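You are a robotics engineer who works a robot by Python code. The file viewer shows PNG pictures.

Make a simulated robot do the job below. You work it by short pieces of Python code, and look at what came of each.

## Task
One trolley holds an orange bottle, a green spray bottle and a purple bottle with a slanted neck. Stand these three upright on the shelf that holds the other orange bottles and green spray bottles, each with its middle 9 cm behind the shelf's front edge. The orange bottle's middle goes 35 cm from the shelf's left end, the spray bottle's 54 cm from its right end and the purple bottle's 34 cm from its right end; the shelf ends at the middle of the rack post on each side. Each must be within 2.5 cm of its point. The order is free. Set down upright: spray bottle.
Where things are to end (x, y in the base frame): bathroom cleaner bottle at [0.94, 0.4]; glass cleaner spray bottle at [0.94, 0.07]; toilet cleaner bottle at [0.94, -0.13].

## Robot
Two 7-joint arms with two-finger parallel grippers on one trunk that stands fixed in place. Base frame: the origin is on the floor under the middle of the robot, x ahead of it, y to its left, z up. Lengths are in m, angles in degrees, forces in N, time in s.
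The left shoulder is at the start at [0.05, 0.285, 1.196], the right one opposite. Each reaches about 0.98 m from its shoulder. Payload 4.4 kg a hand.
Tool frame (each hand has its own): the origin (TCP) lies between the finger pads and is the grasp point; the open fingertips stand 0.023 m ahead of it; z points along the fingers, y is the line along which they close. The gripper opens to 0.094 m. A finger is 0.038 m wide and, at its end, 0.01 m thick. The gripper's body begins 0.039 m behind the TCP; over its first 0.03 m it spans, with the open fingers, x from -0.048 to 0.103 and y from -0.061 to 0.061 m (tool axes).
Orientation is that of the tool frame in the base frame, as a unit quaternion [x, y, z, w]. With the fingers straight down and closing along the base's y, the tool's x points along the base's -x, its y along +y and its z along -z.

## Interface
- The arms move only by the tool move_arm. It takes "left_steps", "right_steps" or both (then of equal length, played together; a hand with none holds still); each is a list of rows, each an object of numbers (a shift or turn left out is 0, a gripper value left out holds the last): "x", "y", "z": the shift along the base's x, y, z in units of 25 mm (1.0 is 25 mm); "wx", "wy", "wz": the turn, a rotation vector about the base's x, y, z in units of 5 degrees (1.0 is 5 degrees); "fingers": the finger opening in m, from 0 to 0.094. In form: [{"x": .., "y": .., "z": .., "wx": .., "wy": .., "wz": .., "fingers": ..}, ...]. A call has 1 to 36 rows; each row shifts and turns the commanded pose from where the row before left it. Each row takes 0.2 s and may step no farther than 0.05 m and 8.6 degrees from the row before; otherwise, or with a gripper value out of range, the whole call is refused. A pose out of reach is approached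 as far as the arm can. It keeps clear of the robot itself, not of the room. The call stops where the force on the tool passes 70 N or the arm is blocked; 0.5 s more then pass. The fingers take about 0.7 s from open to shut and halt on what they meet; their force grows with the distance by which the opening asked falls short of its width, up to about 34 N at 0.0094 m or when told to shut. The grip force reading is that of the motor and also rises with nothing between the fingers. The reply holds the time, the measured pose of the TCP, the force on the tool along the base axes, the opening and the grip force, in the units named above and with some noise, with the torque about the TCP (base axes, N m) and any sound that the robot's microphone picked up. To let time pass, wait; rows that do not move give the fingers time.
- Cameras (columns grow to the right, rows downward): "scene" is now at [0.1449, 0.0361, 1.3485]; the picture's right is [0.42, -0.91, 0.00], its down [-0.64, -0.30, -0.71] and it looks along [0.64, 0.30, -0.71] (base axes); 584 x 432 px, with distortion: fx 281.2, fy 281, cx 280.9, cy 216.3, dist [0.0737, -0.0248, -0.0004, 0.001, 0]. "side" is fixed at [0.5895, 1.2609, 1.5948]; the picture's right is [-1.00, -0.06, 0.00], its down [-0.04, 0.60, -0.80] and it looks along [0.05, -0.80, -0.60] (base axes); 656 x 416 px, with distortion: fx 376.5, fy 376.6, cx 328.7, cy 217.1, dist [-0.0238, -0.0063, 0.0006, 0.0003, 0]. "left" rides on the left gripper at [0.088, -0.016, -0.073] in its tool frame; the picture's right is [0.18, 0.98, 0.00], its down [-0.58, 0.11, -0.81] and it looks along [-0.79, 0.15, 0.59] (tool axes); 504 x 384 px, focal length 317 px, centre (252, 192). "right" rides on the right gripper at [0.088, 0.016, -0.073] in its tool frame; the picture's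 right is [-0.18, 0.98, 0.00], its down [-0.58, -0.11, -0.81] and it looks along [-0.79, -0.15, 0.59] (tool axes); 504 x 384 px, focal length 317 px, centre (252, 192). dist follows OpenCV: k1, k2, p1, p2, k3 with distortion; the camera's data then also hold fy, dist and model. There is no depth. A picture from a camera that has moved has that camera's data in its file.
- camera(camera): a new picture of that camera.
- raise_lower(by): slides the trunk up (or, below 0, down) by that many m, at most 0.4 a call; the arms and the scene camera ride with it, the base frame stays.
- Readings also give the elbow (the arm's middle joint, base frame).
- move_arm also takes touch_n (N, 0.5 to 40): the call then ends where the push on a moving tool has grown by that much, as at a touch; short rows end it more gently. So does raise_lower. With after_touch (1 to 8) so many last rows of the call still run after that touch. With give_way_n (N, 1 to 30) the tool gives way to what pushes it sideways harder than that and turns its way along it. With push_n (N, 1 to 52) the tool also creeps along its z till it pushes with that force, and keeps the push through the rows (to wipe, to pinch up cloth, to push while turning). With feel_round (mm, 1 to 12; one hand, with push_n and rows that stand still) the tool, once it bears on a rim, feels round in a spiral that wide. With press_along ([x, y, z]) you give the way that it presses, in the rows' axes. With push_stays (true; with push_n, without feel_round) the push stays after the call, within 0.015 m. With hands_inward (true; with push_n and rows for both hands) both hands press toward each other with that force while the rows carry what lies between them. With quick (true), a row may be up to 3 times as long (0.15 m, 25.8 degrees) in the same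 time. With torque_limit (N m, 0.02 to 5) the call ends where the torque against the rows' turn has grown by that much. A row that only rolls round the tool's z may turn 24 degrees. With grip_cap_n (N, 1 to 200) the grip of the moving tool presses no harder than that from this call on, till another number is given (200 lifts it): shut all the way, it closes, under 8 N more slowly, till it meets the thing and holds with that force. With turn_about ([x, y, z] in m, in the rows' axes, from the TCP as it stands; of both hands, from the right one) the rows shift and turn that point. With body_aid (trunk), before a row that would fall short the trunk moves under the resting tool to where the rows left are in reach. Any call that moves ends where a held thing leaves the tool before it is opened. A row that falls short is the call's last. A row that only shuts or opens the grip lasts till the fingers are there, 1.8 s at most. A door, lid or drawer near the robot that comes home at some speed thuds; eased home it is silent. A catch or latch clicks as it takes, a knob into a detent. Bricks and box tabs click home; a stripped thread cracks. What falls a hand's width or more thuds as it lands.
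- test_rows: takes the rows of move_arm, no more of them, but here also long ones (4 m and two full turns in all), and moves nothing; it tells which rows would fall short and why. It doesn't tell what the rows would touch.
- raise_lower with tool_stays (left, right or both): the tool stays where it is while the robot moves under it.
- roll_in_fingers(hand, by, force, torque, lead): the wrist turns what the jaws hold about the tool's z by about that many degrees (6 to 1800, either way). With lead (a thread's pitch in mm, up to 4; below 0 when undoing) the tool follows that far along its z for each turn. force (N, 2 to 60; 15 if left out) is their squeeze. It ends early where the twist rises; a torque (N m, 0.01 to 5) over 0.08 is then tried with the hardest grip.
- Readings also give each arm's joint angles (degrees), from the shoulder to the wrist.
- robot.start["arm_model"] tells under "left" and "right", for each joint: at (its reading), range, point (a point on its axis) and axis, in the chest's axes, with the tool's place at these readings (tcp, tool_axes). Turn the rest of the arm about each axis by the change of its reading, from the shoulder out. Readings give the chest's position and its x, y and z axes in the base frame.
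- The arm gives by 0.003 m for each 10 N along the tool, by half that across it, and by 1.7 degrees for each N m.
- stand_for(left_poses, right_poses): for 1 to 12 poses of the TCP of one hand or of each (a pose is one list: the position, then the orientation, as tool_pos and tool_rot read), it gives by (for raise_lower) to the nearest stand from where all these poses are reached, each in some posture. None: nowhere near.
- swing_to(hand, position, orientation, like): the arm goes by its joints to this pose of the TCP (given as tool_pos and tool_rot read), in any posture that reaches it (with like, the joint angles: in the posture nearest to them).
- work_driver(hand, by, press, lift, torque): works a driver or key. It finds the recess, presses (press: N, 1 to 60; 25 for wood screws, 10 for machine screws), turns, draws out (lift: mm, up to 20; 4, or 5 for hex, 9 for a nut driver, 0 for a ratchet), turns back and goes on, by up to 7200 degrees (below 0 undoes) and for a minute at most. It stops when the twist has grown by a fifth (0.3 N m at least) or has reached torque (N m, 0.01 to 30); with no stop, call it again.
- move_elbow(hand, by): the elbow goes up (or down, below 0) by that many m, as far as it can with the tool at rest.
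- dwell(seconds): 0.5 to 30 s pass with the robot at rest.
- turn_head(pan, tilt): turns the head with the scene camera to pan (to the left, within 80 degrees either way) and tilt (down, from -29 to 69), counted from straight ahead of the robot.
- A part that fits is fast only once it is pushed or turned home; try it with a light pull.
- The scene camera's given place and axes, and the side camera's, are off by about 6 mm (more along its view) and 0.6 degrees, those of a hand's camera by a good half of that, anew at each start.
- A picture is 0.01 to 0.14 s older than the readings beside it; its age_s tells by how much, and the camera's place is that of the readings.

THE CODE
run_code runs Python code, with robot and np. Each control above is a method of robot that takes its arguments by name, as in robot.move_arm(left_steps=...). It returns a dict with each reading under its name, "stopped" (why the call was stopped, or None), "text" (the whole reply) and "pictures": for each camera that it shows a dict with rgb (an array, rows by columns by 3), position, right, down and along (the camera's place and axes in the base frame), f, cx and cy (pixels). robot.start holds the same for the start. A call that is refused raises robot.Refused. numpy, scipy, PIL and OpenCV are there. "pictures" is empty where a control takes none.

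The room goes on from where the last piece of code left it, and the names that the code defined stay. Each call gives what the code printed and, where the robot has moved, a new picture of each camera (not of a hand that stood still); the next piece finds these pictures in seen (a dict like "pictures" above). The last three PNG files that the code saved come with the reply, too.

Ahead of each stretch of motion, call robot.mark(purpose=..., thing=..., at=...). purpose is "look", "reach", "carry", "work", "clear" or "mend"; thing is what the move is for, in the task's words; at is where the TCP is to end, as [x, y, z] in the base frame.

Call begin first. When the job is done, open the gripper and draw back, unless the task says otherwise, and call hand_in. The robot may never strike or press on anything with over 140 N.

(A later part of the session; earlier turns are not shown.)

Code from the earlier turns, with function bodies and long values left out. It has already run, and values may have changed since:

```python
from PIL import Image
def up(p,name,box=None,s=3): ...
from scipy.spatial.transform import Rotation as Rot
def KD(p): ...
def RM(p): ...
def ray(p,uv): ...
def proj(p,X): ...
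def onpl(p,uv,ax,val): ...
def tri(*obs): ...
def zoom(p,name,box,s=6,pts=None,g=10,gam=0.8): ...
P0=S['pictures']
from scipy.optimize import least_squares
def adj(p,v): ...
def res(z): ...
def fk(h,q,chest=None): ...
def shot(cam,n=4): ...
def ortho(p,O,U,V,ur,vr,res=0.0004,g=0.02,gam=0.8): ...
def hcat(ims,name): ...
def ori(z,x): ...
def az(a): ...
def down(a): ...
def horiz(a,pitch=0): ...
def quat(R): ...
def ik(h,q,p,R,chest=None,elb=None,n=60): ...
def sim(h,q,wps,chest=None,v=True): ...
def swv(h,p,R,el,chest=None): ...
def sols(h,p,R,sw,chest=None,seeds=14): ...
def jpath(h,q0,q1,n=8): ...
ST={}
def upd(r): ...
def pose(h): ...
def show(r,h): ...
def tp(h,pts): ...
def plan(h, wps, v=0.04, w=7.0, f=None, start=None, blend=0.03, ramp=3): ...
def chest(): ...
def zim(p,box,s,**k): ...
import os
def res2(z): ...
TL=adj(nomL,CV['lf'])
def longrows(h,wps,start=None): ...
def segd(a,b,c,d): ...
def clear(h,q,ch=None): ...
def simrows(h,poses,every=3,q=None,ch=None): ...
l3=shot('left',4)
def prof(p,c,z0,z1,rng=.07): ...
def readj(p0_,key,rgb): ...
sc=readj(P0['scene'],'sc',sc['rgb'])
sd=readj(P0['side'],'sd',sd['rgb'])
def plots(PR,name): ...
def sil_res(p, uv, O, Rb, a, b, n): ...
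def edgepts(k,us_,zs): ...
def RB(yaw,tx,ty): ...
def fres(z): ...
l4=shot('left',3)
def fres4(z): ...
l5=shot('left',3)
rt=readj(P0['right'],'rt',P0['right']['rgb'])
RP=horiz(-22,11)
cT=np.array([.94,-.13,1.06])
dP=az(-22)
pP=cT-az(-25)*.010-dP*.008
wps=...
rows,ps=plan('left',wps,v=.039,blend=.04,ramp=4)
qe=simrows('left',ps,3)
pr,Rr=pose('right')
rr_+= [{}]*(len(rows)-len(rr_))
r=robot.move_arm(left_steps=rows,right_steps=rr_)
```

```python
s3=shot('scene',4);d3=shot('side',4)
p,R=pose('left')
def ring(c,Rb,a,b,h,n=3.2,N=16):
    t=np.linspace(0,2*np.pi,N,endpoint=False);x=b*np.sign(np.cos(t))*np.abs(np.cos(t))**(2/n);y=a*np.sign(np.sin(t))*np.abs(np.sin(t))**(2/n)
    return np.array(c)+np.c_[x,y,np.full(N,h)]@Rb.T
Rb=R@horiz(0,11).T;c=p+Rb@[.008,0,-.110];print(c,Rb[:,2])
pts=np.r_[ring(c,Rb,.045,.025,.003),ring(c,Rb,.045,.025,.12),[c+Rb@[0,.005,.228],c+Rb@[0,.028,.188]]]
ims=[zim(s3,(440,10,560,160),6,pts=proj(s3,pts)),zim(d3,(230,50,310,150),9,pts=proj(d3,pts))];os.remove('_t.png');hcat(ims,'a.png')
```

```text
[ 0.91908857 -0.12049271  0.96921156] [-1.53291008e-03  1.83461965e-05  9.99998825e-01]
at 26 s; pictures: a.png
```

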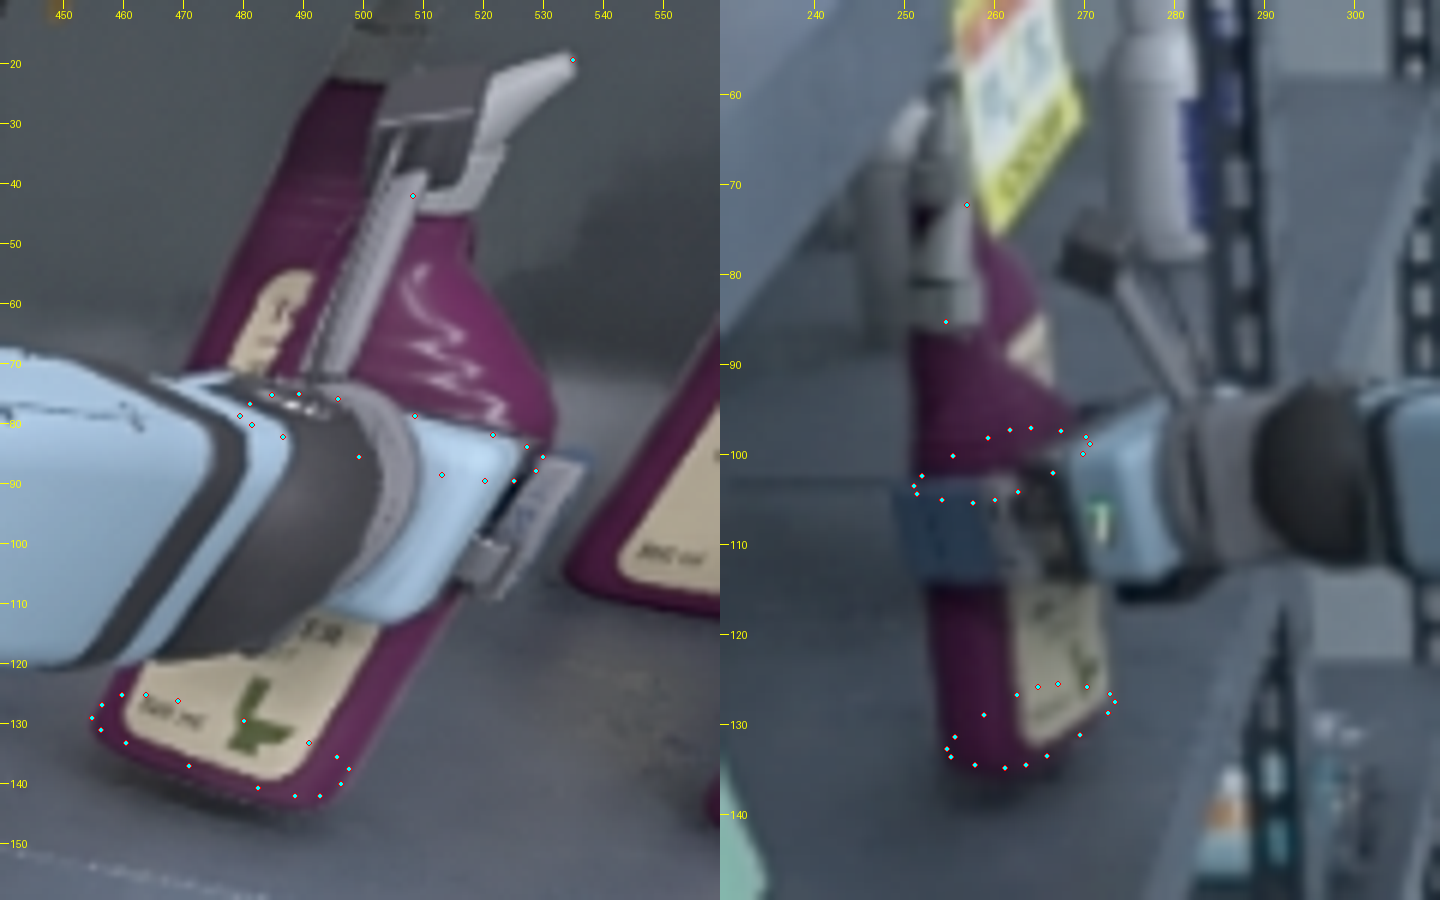

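```python
pP=np.array([.9245,-.1245,1.06])
rows,ps=plan('left',[(pP+[0,0,.011],RP),(pP+[0,0,-.006],RP)],v=.004,blend=.002,ramp=1)
simrows('left',ps,3);print(len(rows),robot.test_rows(left_steps=rows)['text'])
r=robot.move_arm(left_steps=rows,touch_n=3.5);show(r,'left')
```

```text
0 [ 0.914 -0.119  1.077] [  91.  -12. -116.   32.   20.  -19.  -83.] 0.000 [0.46 0.18 1.19] {'upper': ('handle', 0.186), 'fore': ('shelf', 0.127), 'hand': ('shelf', 0.079)}
3 [ 0.923 -0.124  1.072] [  89.  -15. -117.   25.   24.  -15.  -86.] 0.000 [0.45 0.16 1.18] {'upper': ('handle', 0.186), 'fore': ('shelf', 0.118), 'hand': ('shelf', 0.074)}
6 [ 0.924 -0.124  1.062] [  88.  -16. -117.   22.   23.  -14.  -86.] 0.000 [0.45 0.15 1.17] {'upper': ('handle', 0.186), 'fore': ('shelf', 0.108), 'hand': ('shelf', 0.065)}
8 [ 0.924 -0.124  1.054] [  87.  -16. -117.   21.   21.  -14.  -85.] 0.000 [0.45 0.15 1.16] {'upper': ('handle', 0.186), 'fore': ('shelf', 0.102), 'hand': ('shelf', 0.057)}
9 every row is in reach
t 28.5 stop stopped in row 8 (left hand): the force on the tool changed by as much as was asked; the commanded pose now lies on the row's line, as far along as the tool got | left [ 0.9266 -0.1254  1.0663] x [ 0.176 -0.07   0.982] z [ 0.911 -0.366 -0.189] F [-0.7, 0.0, -2.5] M [0.1, 0.18, 0.04] w 0.0909 33.4 q [88.1, -16.4, -117.6, 21.3, 25.1, -13.6, -87.6] elb [0.4475, 0.1469, 1.1642] chest 1.1882
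   > left joints allow a turn about the tool's z of: [110.0, -330.0]
   > stopped in row 8 (left hand): the force on the tool changed by as much as was asked; the commanded pose now lies on the row's line, as far along as the tool got
at 29 s; pictures: scene, left, side
```

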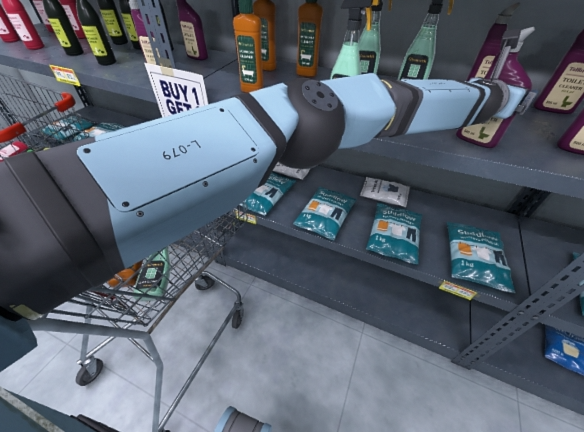

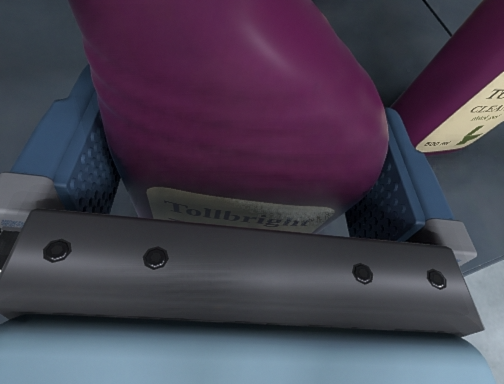

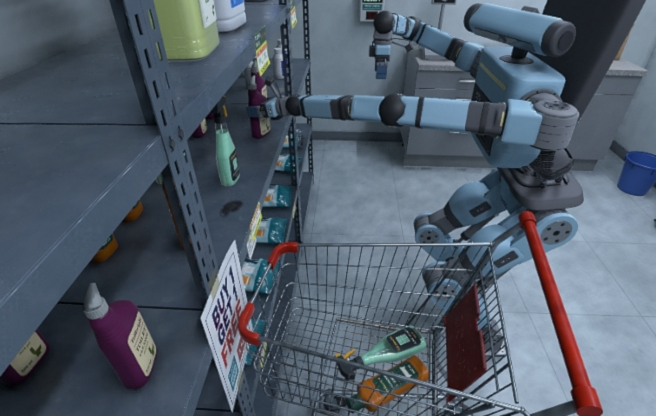

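```python
la=shot('left',2)
robot.mark(purpose='clear',thing='purple bottle with a slanted neck',at=[.78,-.05,1.14])
r=robot.move_arm(left_steps=[{'fingers':.094},{}]);show(r,'left')
lb=shot('left',3)
ims=[zim(la,(40,100,440,250),3.8,gam=.5,g=20),zim(lb,(40,100,440,250),3.8,gam=.5,g=20)];os.remove('_t.png')
o_=Image.new('RGB',(ims[0].width,ims[0].height*2));o_.paste(ims[0],(0,0));o_.paste(ims[1],(0,ims[0].height));o_.save('a.png')
```

```text
t 29.3 stop None | left [ 0.9261 -0.1256  1.066 ] x [ 0.176 -0.071  0.982] z [ 0.912 -0.364 -0.189] F [-0.6, 0.5, 0.3] M [0.02, 0.0, -0.02] w 0.0938 0.1 q [88.1, -16.8, -117.8, 20.6, 26.2, -13.3, -88.4] elb [0.445, 0.149, 1.164] chest 1.1883
   > left joints allow a turn about the tool's z of: [110.0, -330.0]
at 29 s; pictures: scene, left, side, a.png
```

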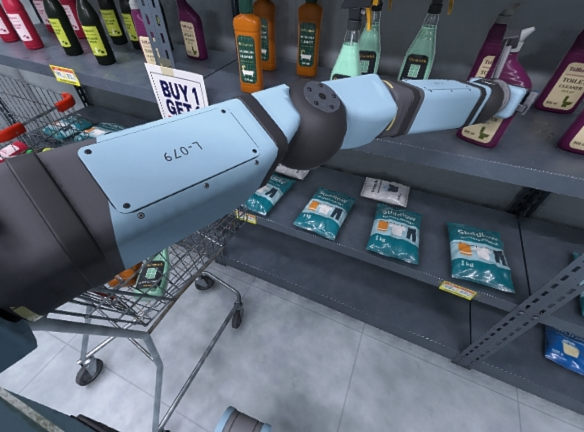

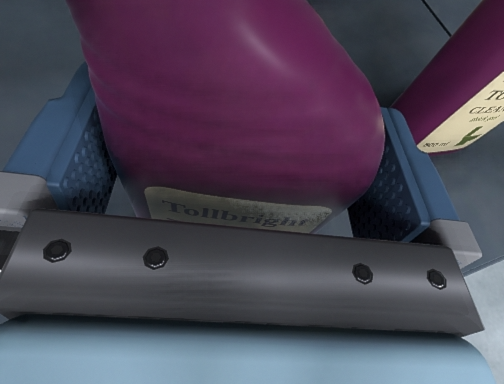

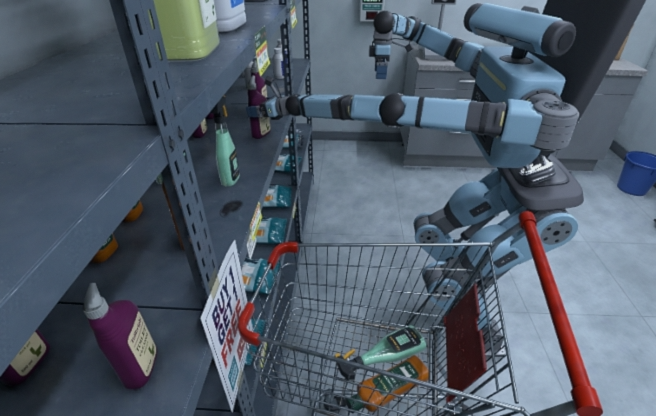

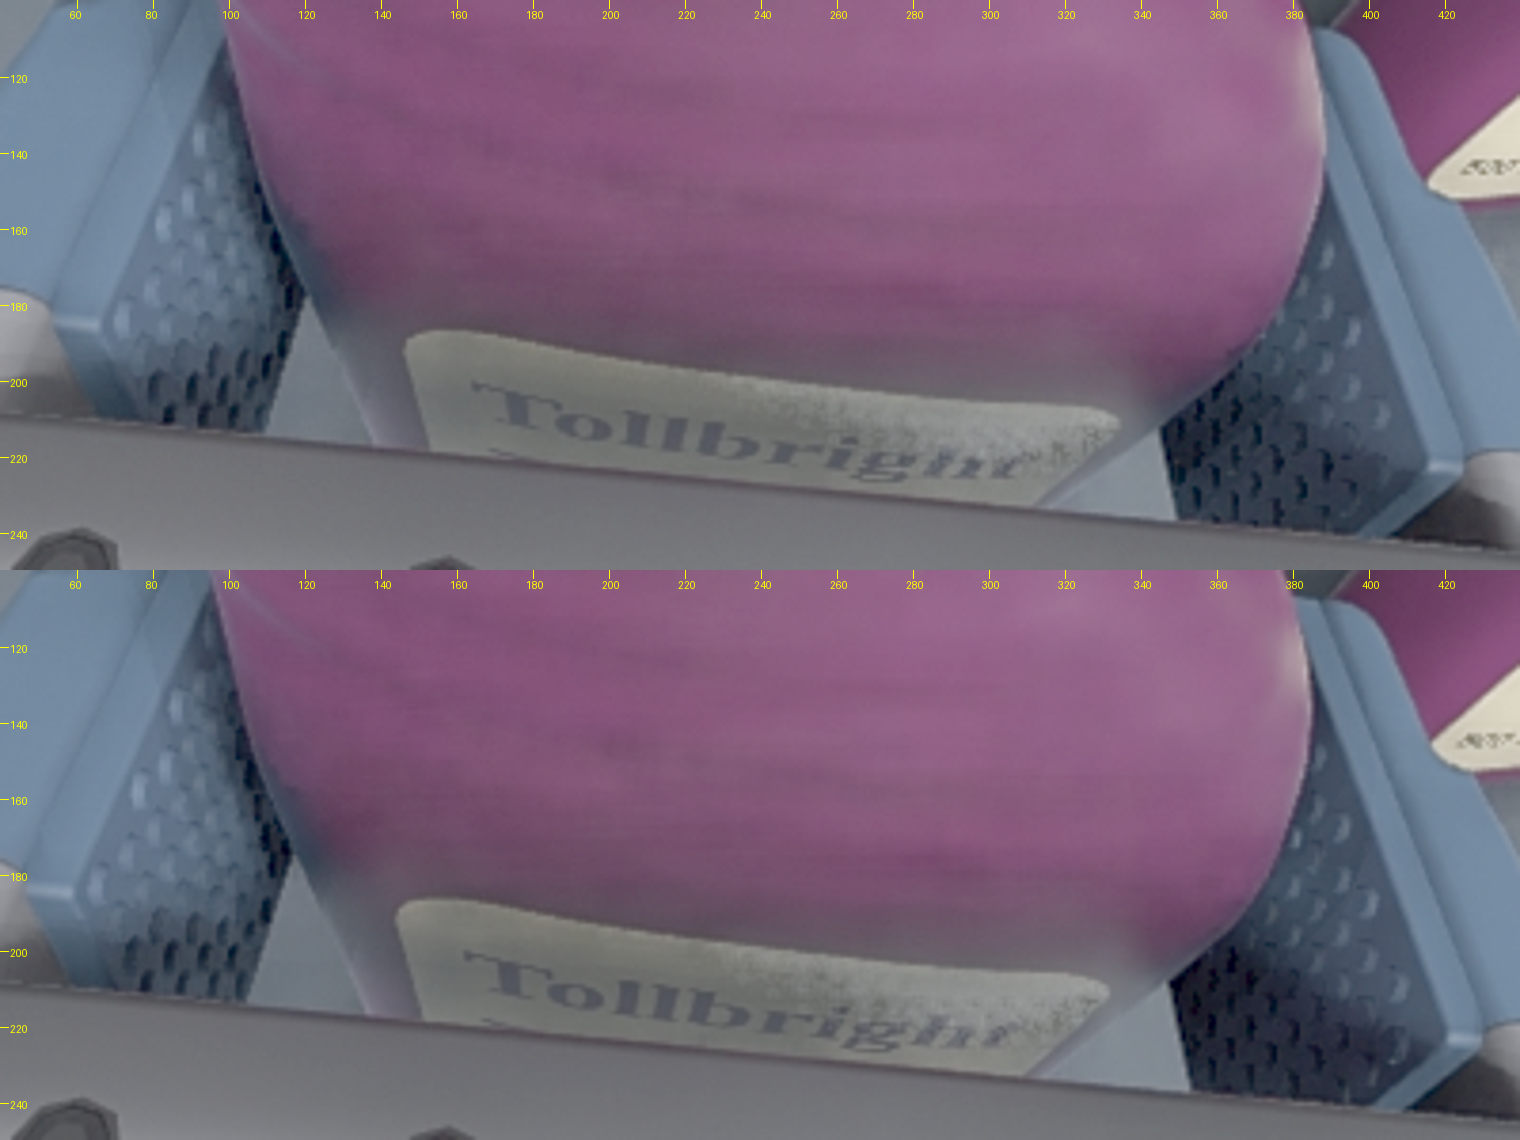

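```python
p,R=pose('left');lat=-R[:,1];dh=R[:,2].copy();dh[2]=0;dh/=np.linalg.norm(dh)
rows,ps=plan('left',[(p+lat*.0009-dh*.001+[0,0,.003],R),(p+lat*.0009-dh*.011+[0,0,.013],R)],v=.005,blend=.001,ramp=2)
print(len(rows))
r=robot.move_arm(left_steps=rows);show(r,'left')
lc=shot('left',3)
zoom(lc,'a.png',(40,60,440,250),3.8,gam=.5,g=20)
# where the label's corners lie, on the bottle's face
def onface(pic,uv):
    o,d=ray(pic,uv);return o+d*(((p-dh*.016)-o)@dh)/(d@dh)
for uv in [(162,200.5),(305,221)]:
    X=onface(lb,uv);print(proj(lc,X))
print(R.T@(pose('left')[0]-p))
```

```text
5
t 30.6 stop None | left [ 0.9166 -0.1199  1.0789] x [ 0.179 -0.07   0.981] z [ 0.911 -0.366 -0.192] F [0.9, 0.0, 0.1] M [-0.02, 0.01, -0.02] w 0.0938 0.2 q [91.0, -12.2, -115.9, 30.9, 21.4, -18.2, -84.4] elb [0.457, 0.1813, 1.1888] chest 1.1883
   > left joints allow a turn about the tool's z of: [120.0, -230.0]
[[176.01671892 183.82494506]]
[[299.16947279 203.63745072]]
[ 0.01059283 -0.0017761  -0.01318285]
at 31 s; pictures: scene, left, side, a.png
```

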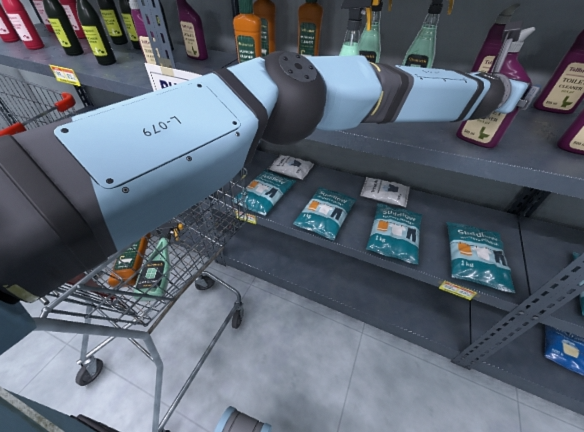

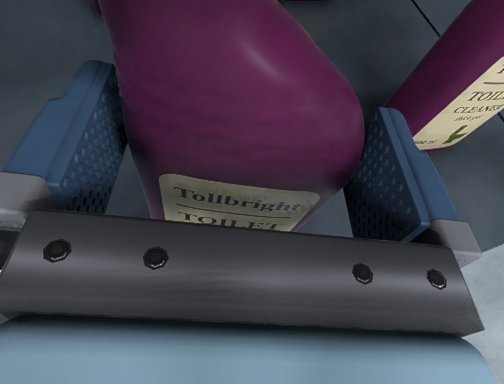

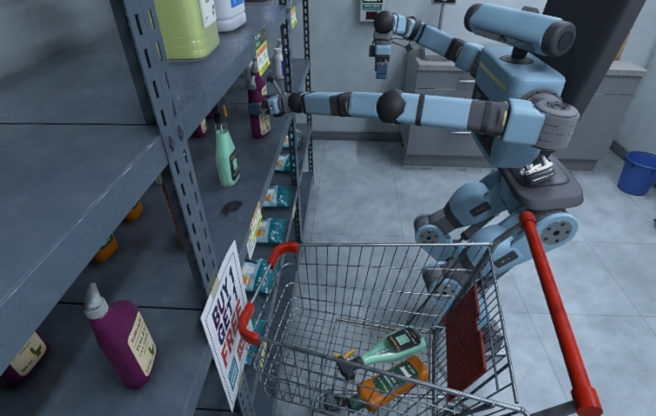

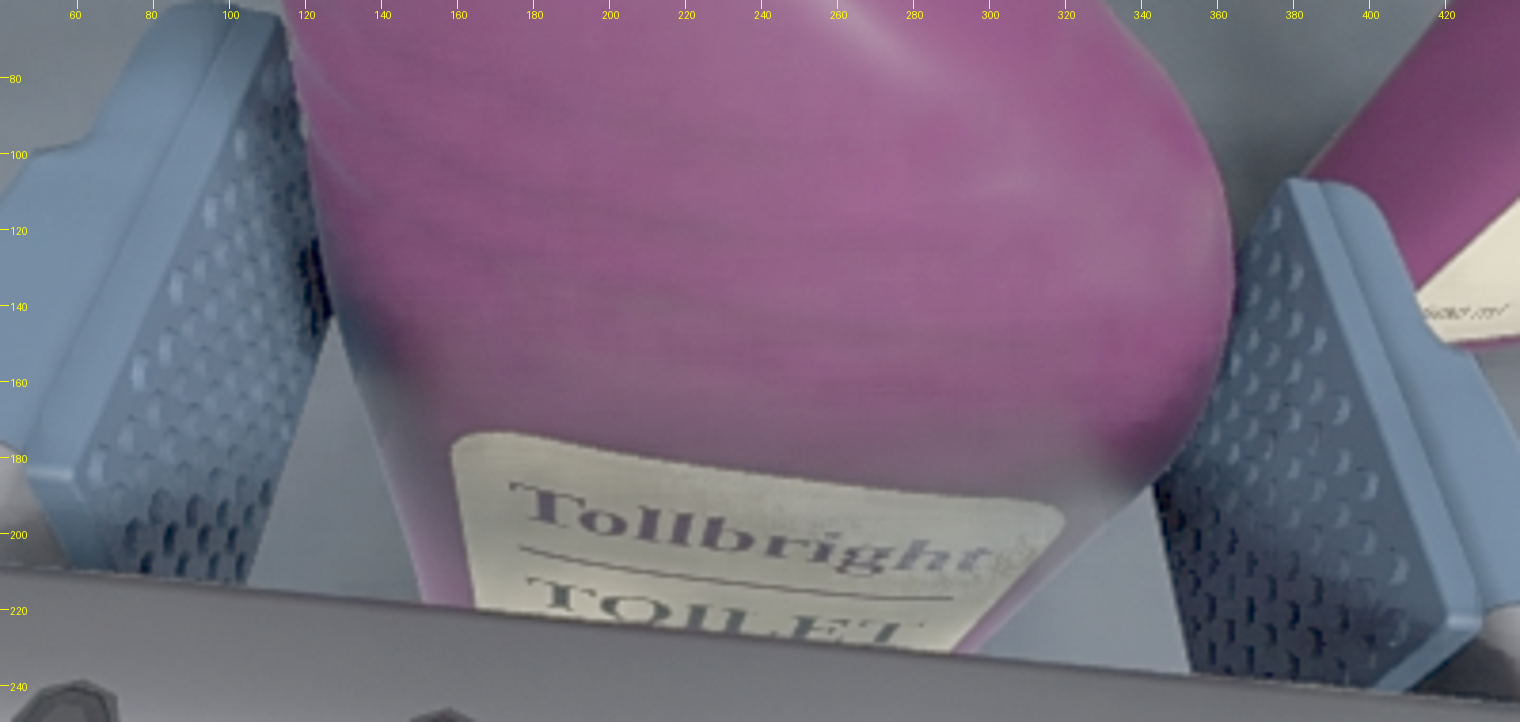

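```python
p,R=pose('left')
ex=[dict(zip('xyz',(v_/.025).round(4).tolist())) for v_ in [(-dh*.004+[0,0,.003]-lat*.0005),(-dh*.007+[0,0,.004]),(-dh*.011+[0,0,.005]),(-dh*.017+[0,0,.005]),(-dh*.025+[0,0,.004]),(-dh*.025+[0,0,.002]),(-dh*.012)]]
p1=p+sum(np.array([x['x'],x['y'],x['z']]) for x in ex)*.025;print(p1)
q1=ik('left',ST['left_joint angles'],p1,R,chest())[0]
cO=np.array([.447,.7007,.62])
wps=[((.72,.10,1.10),horiz(-8,20)),((.66,.42,1.06),ori(az(25)*.6+[0,0,-.8],az(25))),((.53,.64,.93),down(31.6)),(cO+[.004,-.002,.16],down(31.6)),(cO+[0,0,.10],down(31.6))]
rows,ps=plan('left',wps,v=.045,w=8,start=(p1,R),blend=.05)
qe=simrows('left',ps,2,q=q1);print(len(rows))
q2,e,el=ik('left',qe,cO,down(31.6),chest());print(q2.round(),el,clear('left',q2,chest()))
print(robot.test_rows(left_steps=(ex+rows)[:36])['text'])
```

```text
[ 0.8226275 -0.0828825  1.1019   ]
0 [ 0.815 -0.07   1.102] [  98.    7. -111.   72.   13.  -39.  -78.] 0.000 [0.47 0.32 1.24] {'upper': ('handle', 0.183), 'fore': ('shelf', 0.208), 'hand': ('shelf', 0.127)}
2 [ 0.779 -0.006  1.101] [ 102.   15. -113.   85.   17.  -47.  -78.] 0.000 [0.45 0.38 1.26] {'upper': ('handle', 0.181), 'fore': ('upper', 0.235), 'hand': ('shelf', 0.149)}
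4 [0.738 0.073 1.099] [ 105.   25. -114.   98.   22.  -55.  -79.] 0.000 [0.43 0.44 1.28] {'upper': ('handle', 0.178), 'fore': ('upper', 0.262), 'hand': ('shelf', 0.178)}
6 [0.711 0.155 1.093] [ 108.   33. -117.  105.   30.  -58.  -81.] 0.000 [0.39 0.5  1.29] {'upper': ('handle', 0.175), 'fore': ('upper', 0.276), 'hand': ('shelf', 0.197)}
8 [0.693 0.241 1.082] [ 111.   42. -119.  108.   41.  -60.  -85.] 0.000 [0.36 0.55 1.3 ] {'upper': ('handle', 0.171), 'fore': ('upper', 0.274), 'hand': ('shelf', 0.205)}
10 [0.677 0.328 1.071] [ 114.   50. -121.  108.   52.  -62.  -91.] 0.000 [0.31 0.59 1.29] {'upper': ('handle', 0.168), 'fore': ('upper', 0.268), 'hand': ('rimR', 0.206)}
12 [0.656 0.411 1.055] [ 116.   57. -124.  106.   63.  -64.  -99.] 0.000 [0.27 0.63 1.28] {'upper': ('handle', 0.163), 'fore': ('rimR', 0.256), 'hand': ('rimR', 0.168)}
14 [0.622 0.483 1.022] [ 116.   65. -126.  104.   72.  -65. -109.] 0.000 [0.23 0.66 1.26] {'upper': ('handle', 0.156), 'fore': ('handle', 0.227), 'hand': ('rimR', 0.135)}
16 [0.582 0.552 0.982] [ 115.   72. -128.  100.   82.  -67. -122.] 0.000 [0.19 0.68 1.24] {'upper': ('handle', 0.149), 'fore': ('handle', 0.193), 'hand': ('rimR', 0.123)}
18 [0.542 0.616 0.938] [ 113.   77. -130.   94.   91.  -69. -133.] 0.000 [0.16 0.69 1.22] {'upper': ('handle', 0.144), 'fore': ('handle', 0.164), 'hand': ('rimR', 0.138)}
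20 [0.503 0.659 0.877] [ 108.   80. -132.   91.   93.  -65. -139.] 0.000 [0.14 0.7  1.2 ] {'upper': ('handle', 0.139), 'fore': ('handle', 0.132), 'hand': ('rimL', 0.117)}
22 [0.467 0.687 0.802] [ 101.   80. -136.   87.   94.  -55. -143.] 0.000 [0.14 0.7  1.19] {'upper': ('handle', 0.134), 'fore': ('handle', 0.1), 'hand': ('wallL1', 0.089)}
24 [0.449 0.699 0.734] [  92.   76. -138.   82.   99.  -45. -146.] 0.000 [0.17 0.69 1.18] {'upper': ('handle', 0.122), 'fore': ('handle', 0.086), 'hand': ('wallL1', 0.069)}
25 [0.447 0.701 0.72 ] [  90.   75. -138.   81.  100.  -43. -147.] 0.000 [0.17 0.69 1.17] {'upper': ('handle', 0.118), 'fore': ('rimB', 0.084), 'hand': ('wallL1', 0.068)}
26
[  74.   64. -137.   68.  115.  -31. -156.] [0.23617713 0.65587103 1.11958363] {'upper': ('handle', 0.09), 'fore': ('flap', 0.06), 'hand': ('wallL2', 0.05)}
every row is in reach
at 31 s; pictures: scene, side
```

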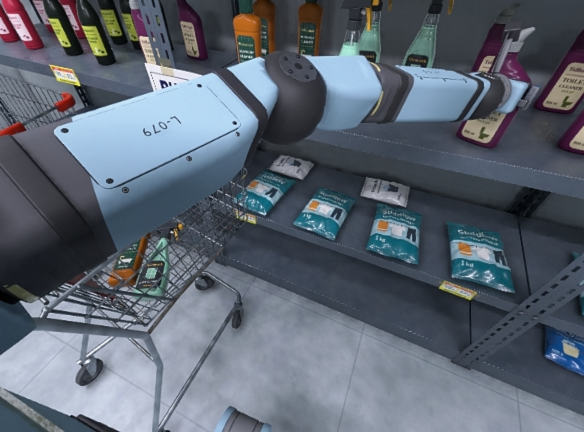

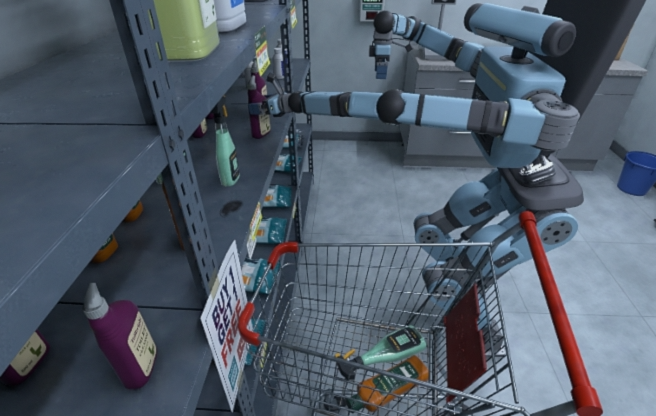

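```python
r=robot.move_arm(left_steps=ex[:5]);show(r,'left')
ld=shot('left',2)
robot.mark(purpose='reach',thing='orange bottle',at=cO.tolist())
rows,ps=plan('left',[(p1,R)]+wps,v=.045,w=8,blend=.04)
print(len(rows),robot.test_rows(left_steps=rows)['text'])
r=robot.move_arm(left_steps=rows);show(r,'left')
print(clear('left',ST['left_joint angles'],chest()))
Image.fromarray(ld['rgb']).save('a.png')
```

```text
t 32.0 stop None | left [ 0.8557 -0.0975  1.1009] x [ 0.176 -0.07   0.982] z [ 0.912 -0.363 -0.189] F [0.1, 0.0, 0.0] M [0.01, 0.0, -0.01] w 0.0938 0.1 q [96.0, 0.0, -112.3, 58.3, 13.5, -32.3, -78.4] elb [0.4671, 0.2679, 1.2297] chest 1.1949
   > left joints allow a turn about the tool's z of: [130.0, -220.0]
27 every row is in reach
t 37.9 stop None | left [0.4465 0.6997 0.7226] x [ 0.851  0.525 -0.002] z [ 0.002 -0.006 -1.   ] F [0.0, -1.1, 0.3] M [-0.01, -0.05, 0.02] w 0.0938 0.1 q [78.7, 76.5, -124.0, 80.0, 96.7, -45.2, -146.9] elb [0.1586, 0.689, 1.1622] chest 1.1985
   > left joints allow a turn about the tool's z of: [20.0, -320.0]
{'upper': ('handle', 0.108), 'fore': ('handle', 0.073), 'hand': ('wallL1', 0.069)}
at 38 s; pictures: scene, left, side, a.png
```

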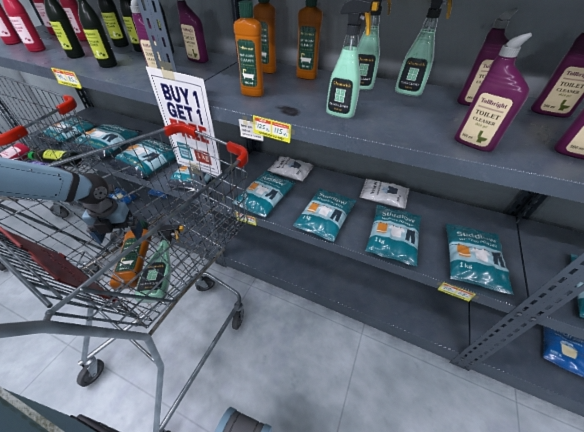

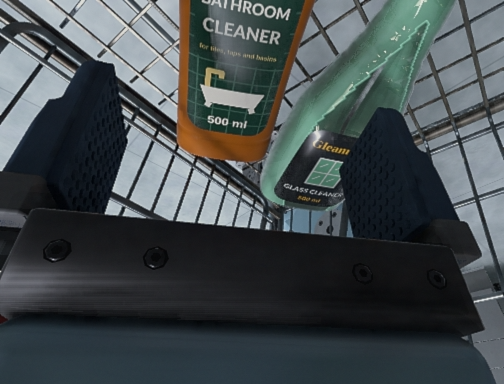

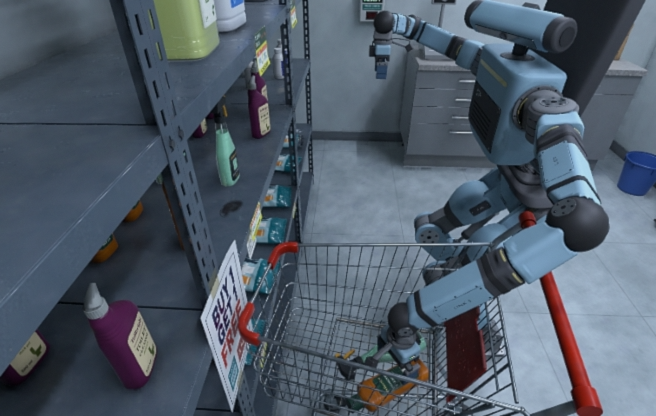

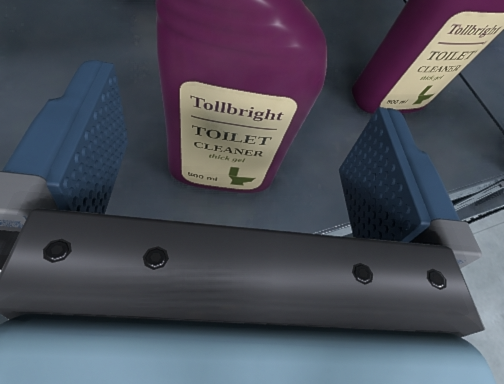

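```python
m1=shot('left',4)
print('purple base front',onpl(ld,(223,188),2,.953),'-> middle',onpl(ld,(223,188),2,.953)+az(-22)*.023)
print('tub',tri((m1,(230,98.5)),(sc,(126.5,261.5)),(sd,(405.5,371))),'500ml',tri((m1,(227,122)),(sc,(123.5,267.5)),(sd,(411,368.7))))
U=az(31.6);Vv=az(31.6-90)
hcat([ortho(m1,(cO[0],cO[1],z),Vv,U,(-.07,.17),(-.18,.06),res=.0003,gam=.6) for z in(.632,.612)],'a.png')
zoom(m1,'b.png',(160,0,470,220),5,gam=.6)
```

```text
purple base front [ 0.91125611 -0.12312016  0.953     ] -> middle [ 0.93258134 -0.13173611  0.953     ]
tub (array([0.4103, 0.6797, 0.6299]), [0.0025, 0.0027, 0.0009]) 500ml (array([0.3929, 0.6704, 0.629 ]), [0.0009, 0.0005, 0.0006])
at 38 s; pictures: a.png, b.png
```

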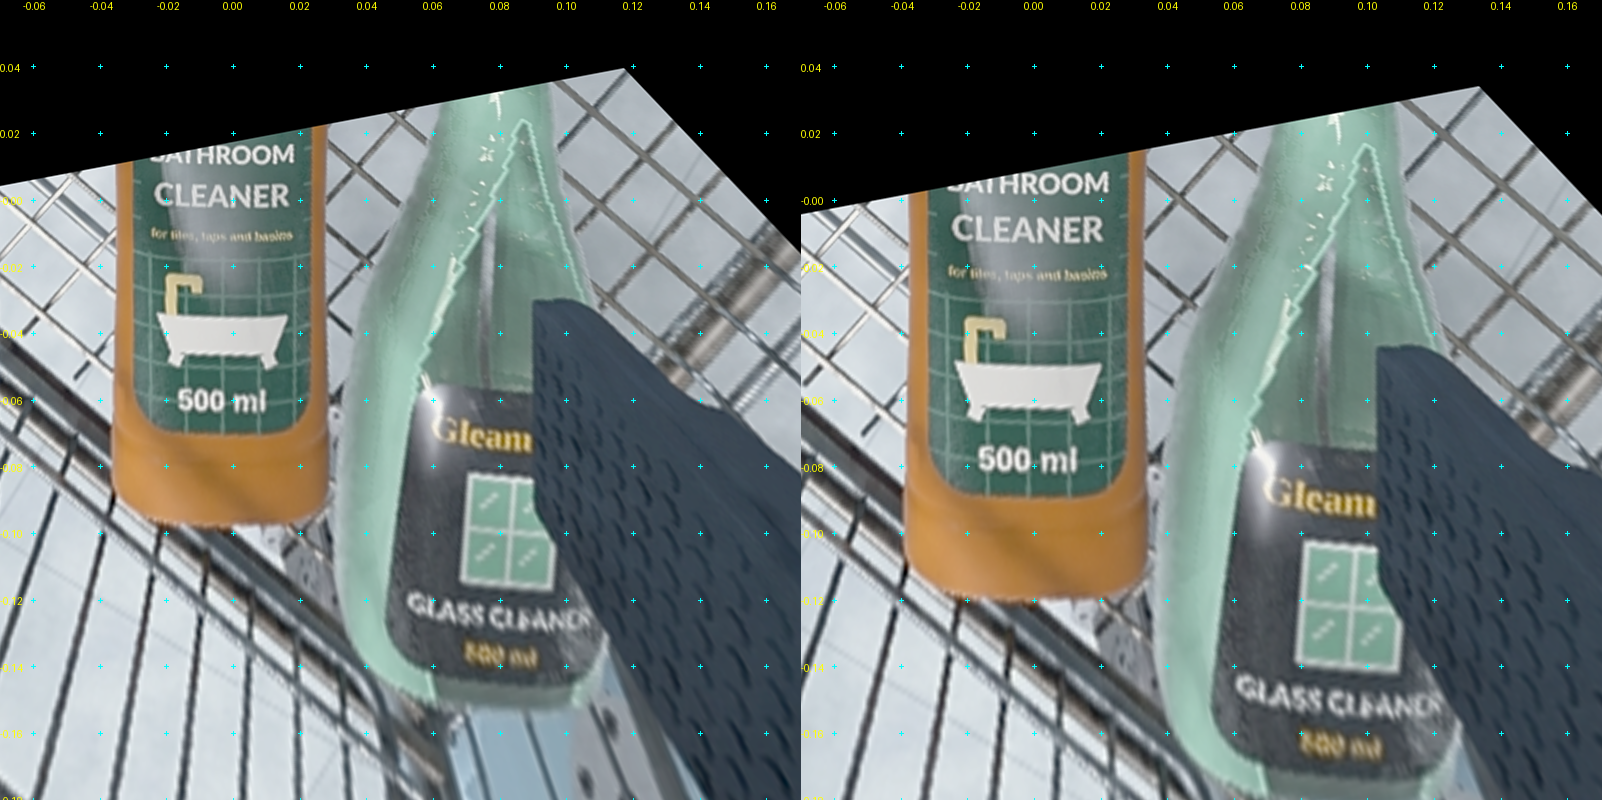

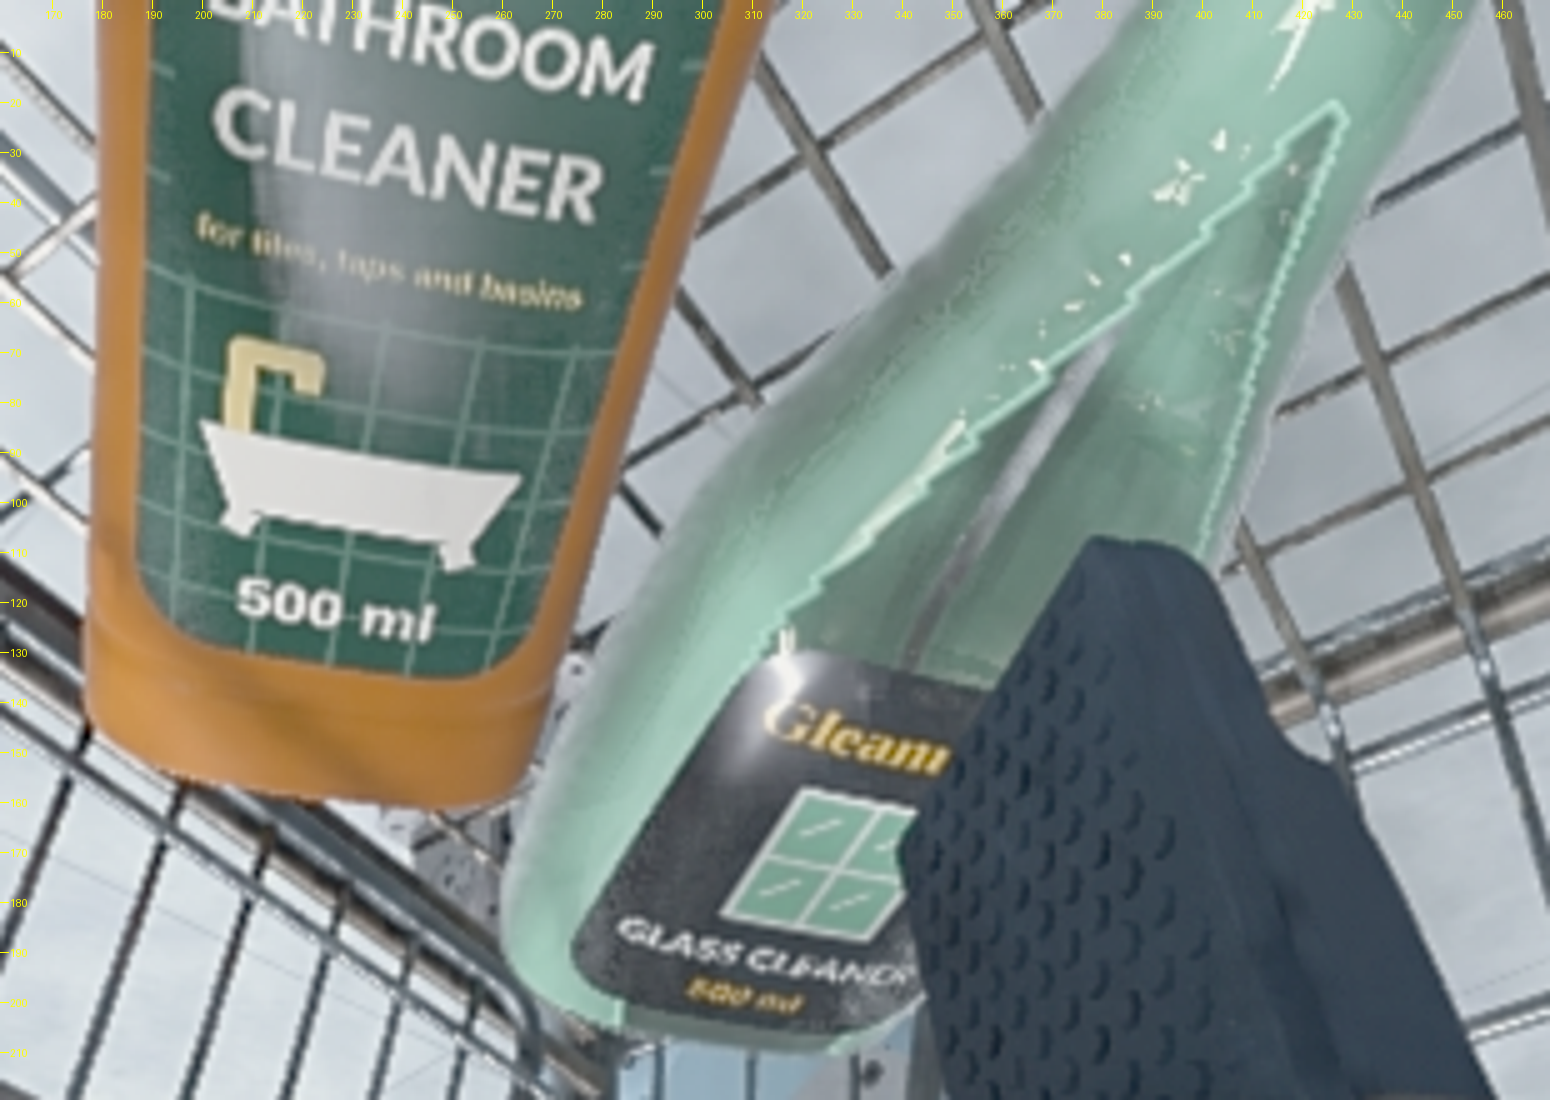

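```python
gO=cO+Vv*-.003+U*.003;gO[2]=.617
rows,ps=plan('left',[(gO+[0,0,.05],down(31.5)),(gO,down(31.5))],v=.022,f=.084,blend=.01)
for i,x in enumerate(rows):x['fingers']=.084
simrows('left',ps,3);print(len(rows),robot.test_rows(left_steps=rows)['text'])
r=robot.move_arm(left_steps=rows);show(r,'left')
m2=shot('left',2);Image.fromarray(m2['rgb']).save('a.png')
if r['stopped'] is None and np.abs(r['left_contact_force']).max()<3:
    r=robot.move_arm(left_steps=[{'fingers':0.0}]);show(r,'left')
```

```text
0 [0.447 0.7   0.716] [  78.   76. -124.   79.   98.  -44. -147.] 0.000 [0.16 0.69 1.16] {'upper': ('handle', 0.106), 'fore': ('handle', 0.073), 'hand': ('wallL1', 0.068)}
3 [0.448 0.705 0.659] [  70.   69. -124.   71.  104.  -38. -151.] 0.000 [0.2  0.67 1.13] {'upper': ('handle', 0.085), 'fore': ('rimB', 0.061), 'hand': ('wallL2', 0.048)}
6 [0.448 0.705 0.617] [  64.   65. -123.   65.  109.  -35. -155.] 0.000 [0.22 0.66 1.1 ] {'upper': ('handle', 0.068), 'fore': ('flap', 0.05), 'hand': ('wallL2', 0.046)}
7 every row is in reach
t 39.6 stop None | left [0.4486 0.7081 0.6155] x [ 0.852  0.524 -0.003] z [-0.004  0.001 -1.   ] F [-0.1, 0.5, 0.7] M [0.0, -0.01, 0.01] w 0.0842 0.1 q [63.0, 65.8, -120.3, 64.8, 107.3, -36.2, -155.1] elb [0.2091, 0.6624, 1.1002] chest 1.1916
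   > left joints allow a turn about the tool's z of: [10.0, -330.0]
t 40.6 stop None | left [0.4487 0.7077 0.6159] x [ 0.854  0.52  -0.001] z [ 0.001 -0.002 -1.   ] F [1.0, -2.5, 0.7] M [0.03, -0.02, -0.06] w 0.0736 34.6 q [62.9, 65.9, -120.1, 64.8, 107.5, -36.1, -155.5] elb [0.2125, 0.6611, 1.0974] chest 1.1916
   > left joints allow a turn about the tool's z of: [10.0, -330.0]
at 41 s; pictures: scene, left, side, a.png
```

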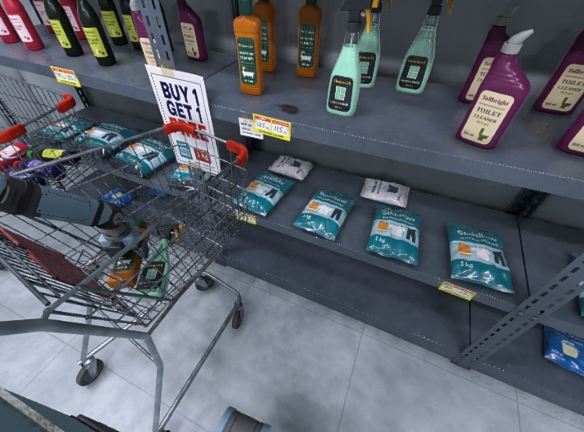

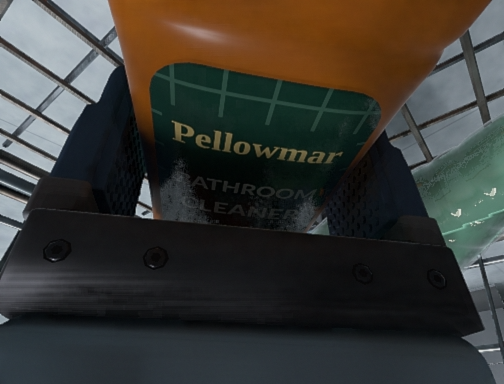

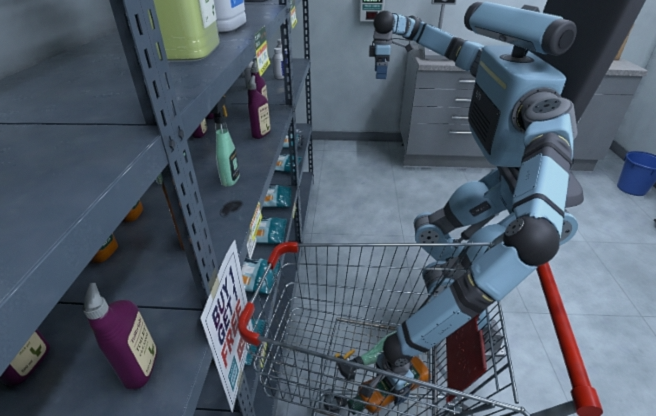

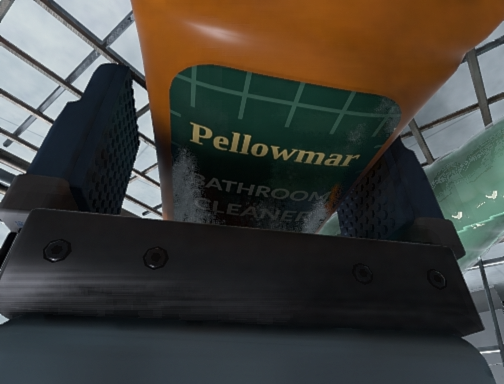

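```python
m3=shot('left',2)
robot.mark(purpose='carry',thing='orange bottle',at=[.934,.398,1.055])
r=robot.move_arm(left_steps=[{'z':.15,'y':-.04},{'z':.4,'y':-.08},{'z':.6,'y':-.08},{'z':.45,'y':-.05},{},{}]);show(r,'left')
m4=shot('left',2)
hcat([zim(m3,(110,20,430,240),2.5,gam=.5,g=20),zim(m4,(110,20,430,240),2.5,gam=.5,g=20)],'a.png');os.remove('_t.png')
```

```text
t 41.9 stop None | left [0.4472 0.7016 0.6532] x [ 0.853  0.522 -0.004] z [-0.003 -0.003 -1.   ] F [-1.2, -1.7, -5.1] M [0.0, 0.07, 0.01] w 0.0736 34.4 q [67.8, 70.2, -120.3, 71.7, 101.1, -39.4, -150.2] elb [0.1964, 0.6734, 1.1226] chest 1.1916
   > left joints allow a turn about the tool's z of: [20.0, -320.0]
at 42 s; pictures: scene, left, side, a.png
```

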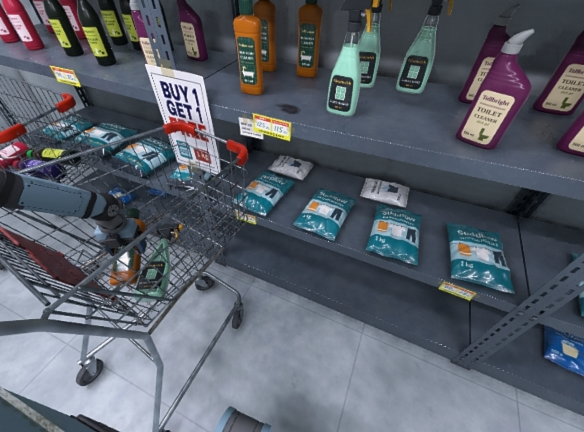

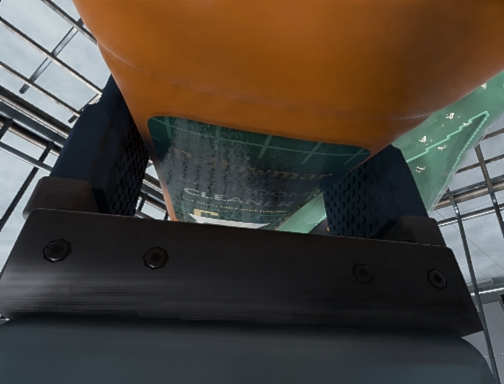

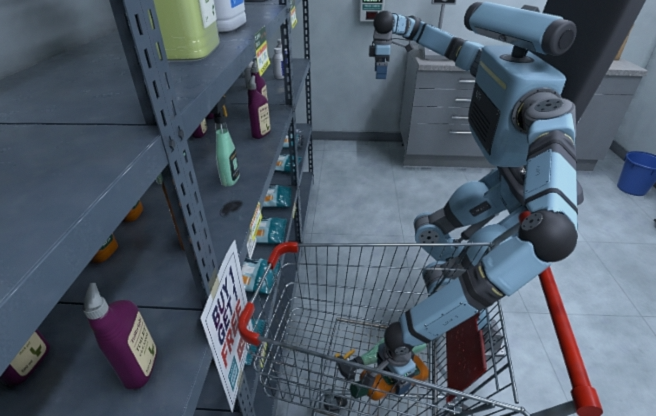

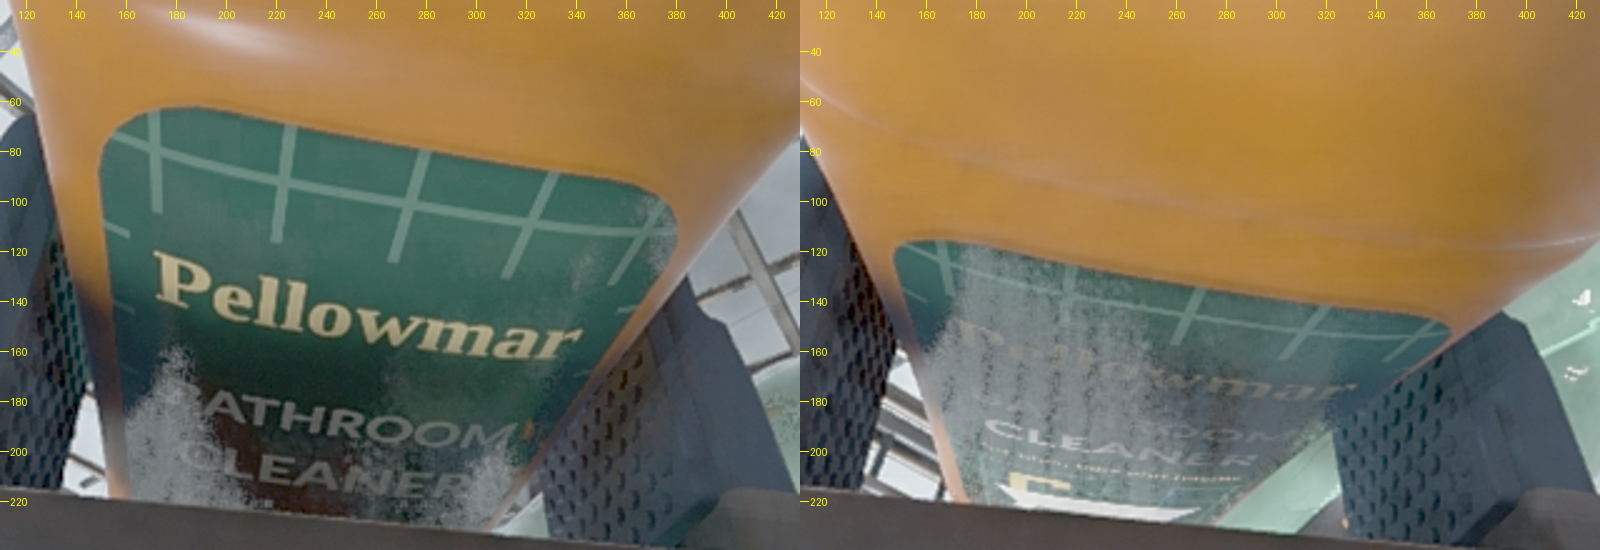

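```python
def toolcam(pic):
    q=dict(TL);q['rgb']=pic['rgb'];return q
A3=[(172,64),(226,69.5),(280,79.5),(331,88.5),(220,116),(266.5,124.5),(311,131),(341,152),(234,209),(297,216)]
A4=[(167.5,116),(220,124),(269.5,134.5),(319,142),(214.5,147),(259,157.5),(301.5,163),(331,173),(227,198),(285,205)]
def onlabel(uv,z0=-.0155,a=.037,b=.021,n=3.2):
    z=z0
    for _ in range(4):
        X=onpl(TL,uv,2,z);z=z0+b*(1-(1-min(.95,abs(X[1])/a)**n)**(1/n))
    return X
X3=np.array([onlabel(uv) for uv in A3]);print(X3.round(4))
piv=np.array([0,0,.006])
def mv(z,X): return Rot.from_rotvec([0,np.radians(z[0]),0]).apply(X-piv)+piv+[z[1],0,z[2]]
oo=least_squares(lambda z:(proj(TL,mv(z,X3))-A4).ravel(),[15,0,0],x_scale=[1,.001,.001]);print(oo.x,oo.fun.round(1))
s4=shot('scene',4);d4=shot('side',4)
m5=shot('left',2)
hcat([zim(s4,(90,190,200,310),7),zim(d4,(325,310,445,416),7)],'a.png')
hcat([zim(m4,(110,20,430,240),2.5,gam=.5,g=20),zim(m5,(110,20,430,240),2.5,gam=.5,g=20,pts=proj(TL,mv(oo.x,X3)))],'b.png');os.remove('_t.png')
```

```text
[[ 0.0453 -0.0229 -0.014 ]
 [ 0.047  -0.0118 -0.0153]
 [ 0.0469 -0.0004 -0.0155]
 [ 0.0467  0.0111 -0.0154]
 [ 0.0346 -0.0117 -0.0153]
 [ 0.0342 -0.0004 -0.0155]
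 [ 0.0341  0.011  -0.0154]
 [ 0.0272  0.0222 -0.0141]
 [-0.0043 -0.0028 -0.0155]
 [-0.0061  0.02   -0.0145]]
[ 1.74917703e+01 -1.11845787e-03  6.92848017e-03] [ 1.1  0.7 -0.8  1.4  0.8 -1.  -0.2 -1.8  1.1  3.1 -0.1 -0.5 -0.9 -0.9
 -1.6 -0.7  4.9  1.   4.5 -0.8]
at 42 s; pictures: a.png, b.png
```

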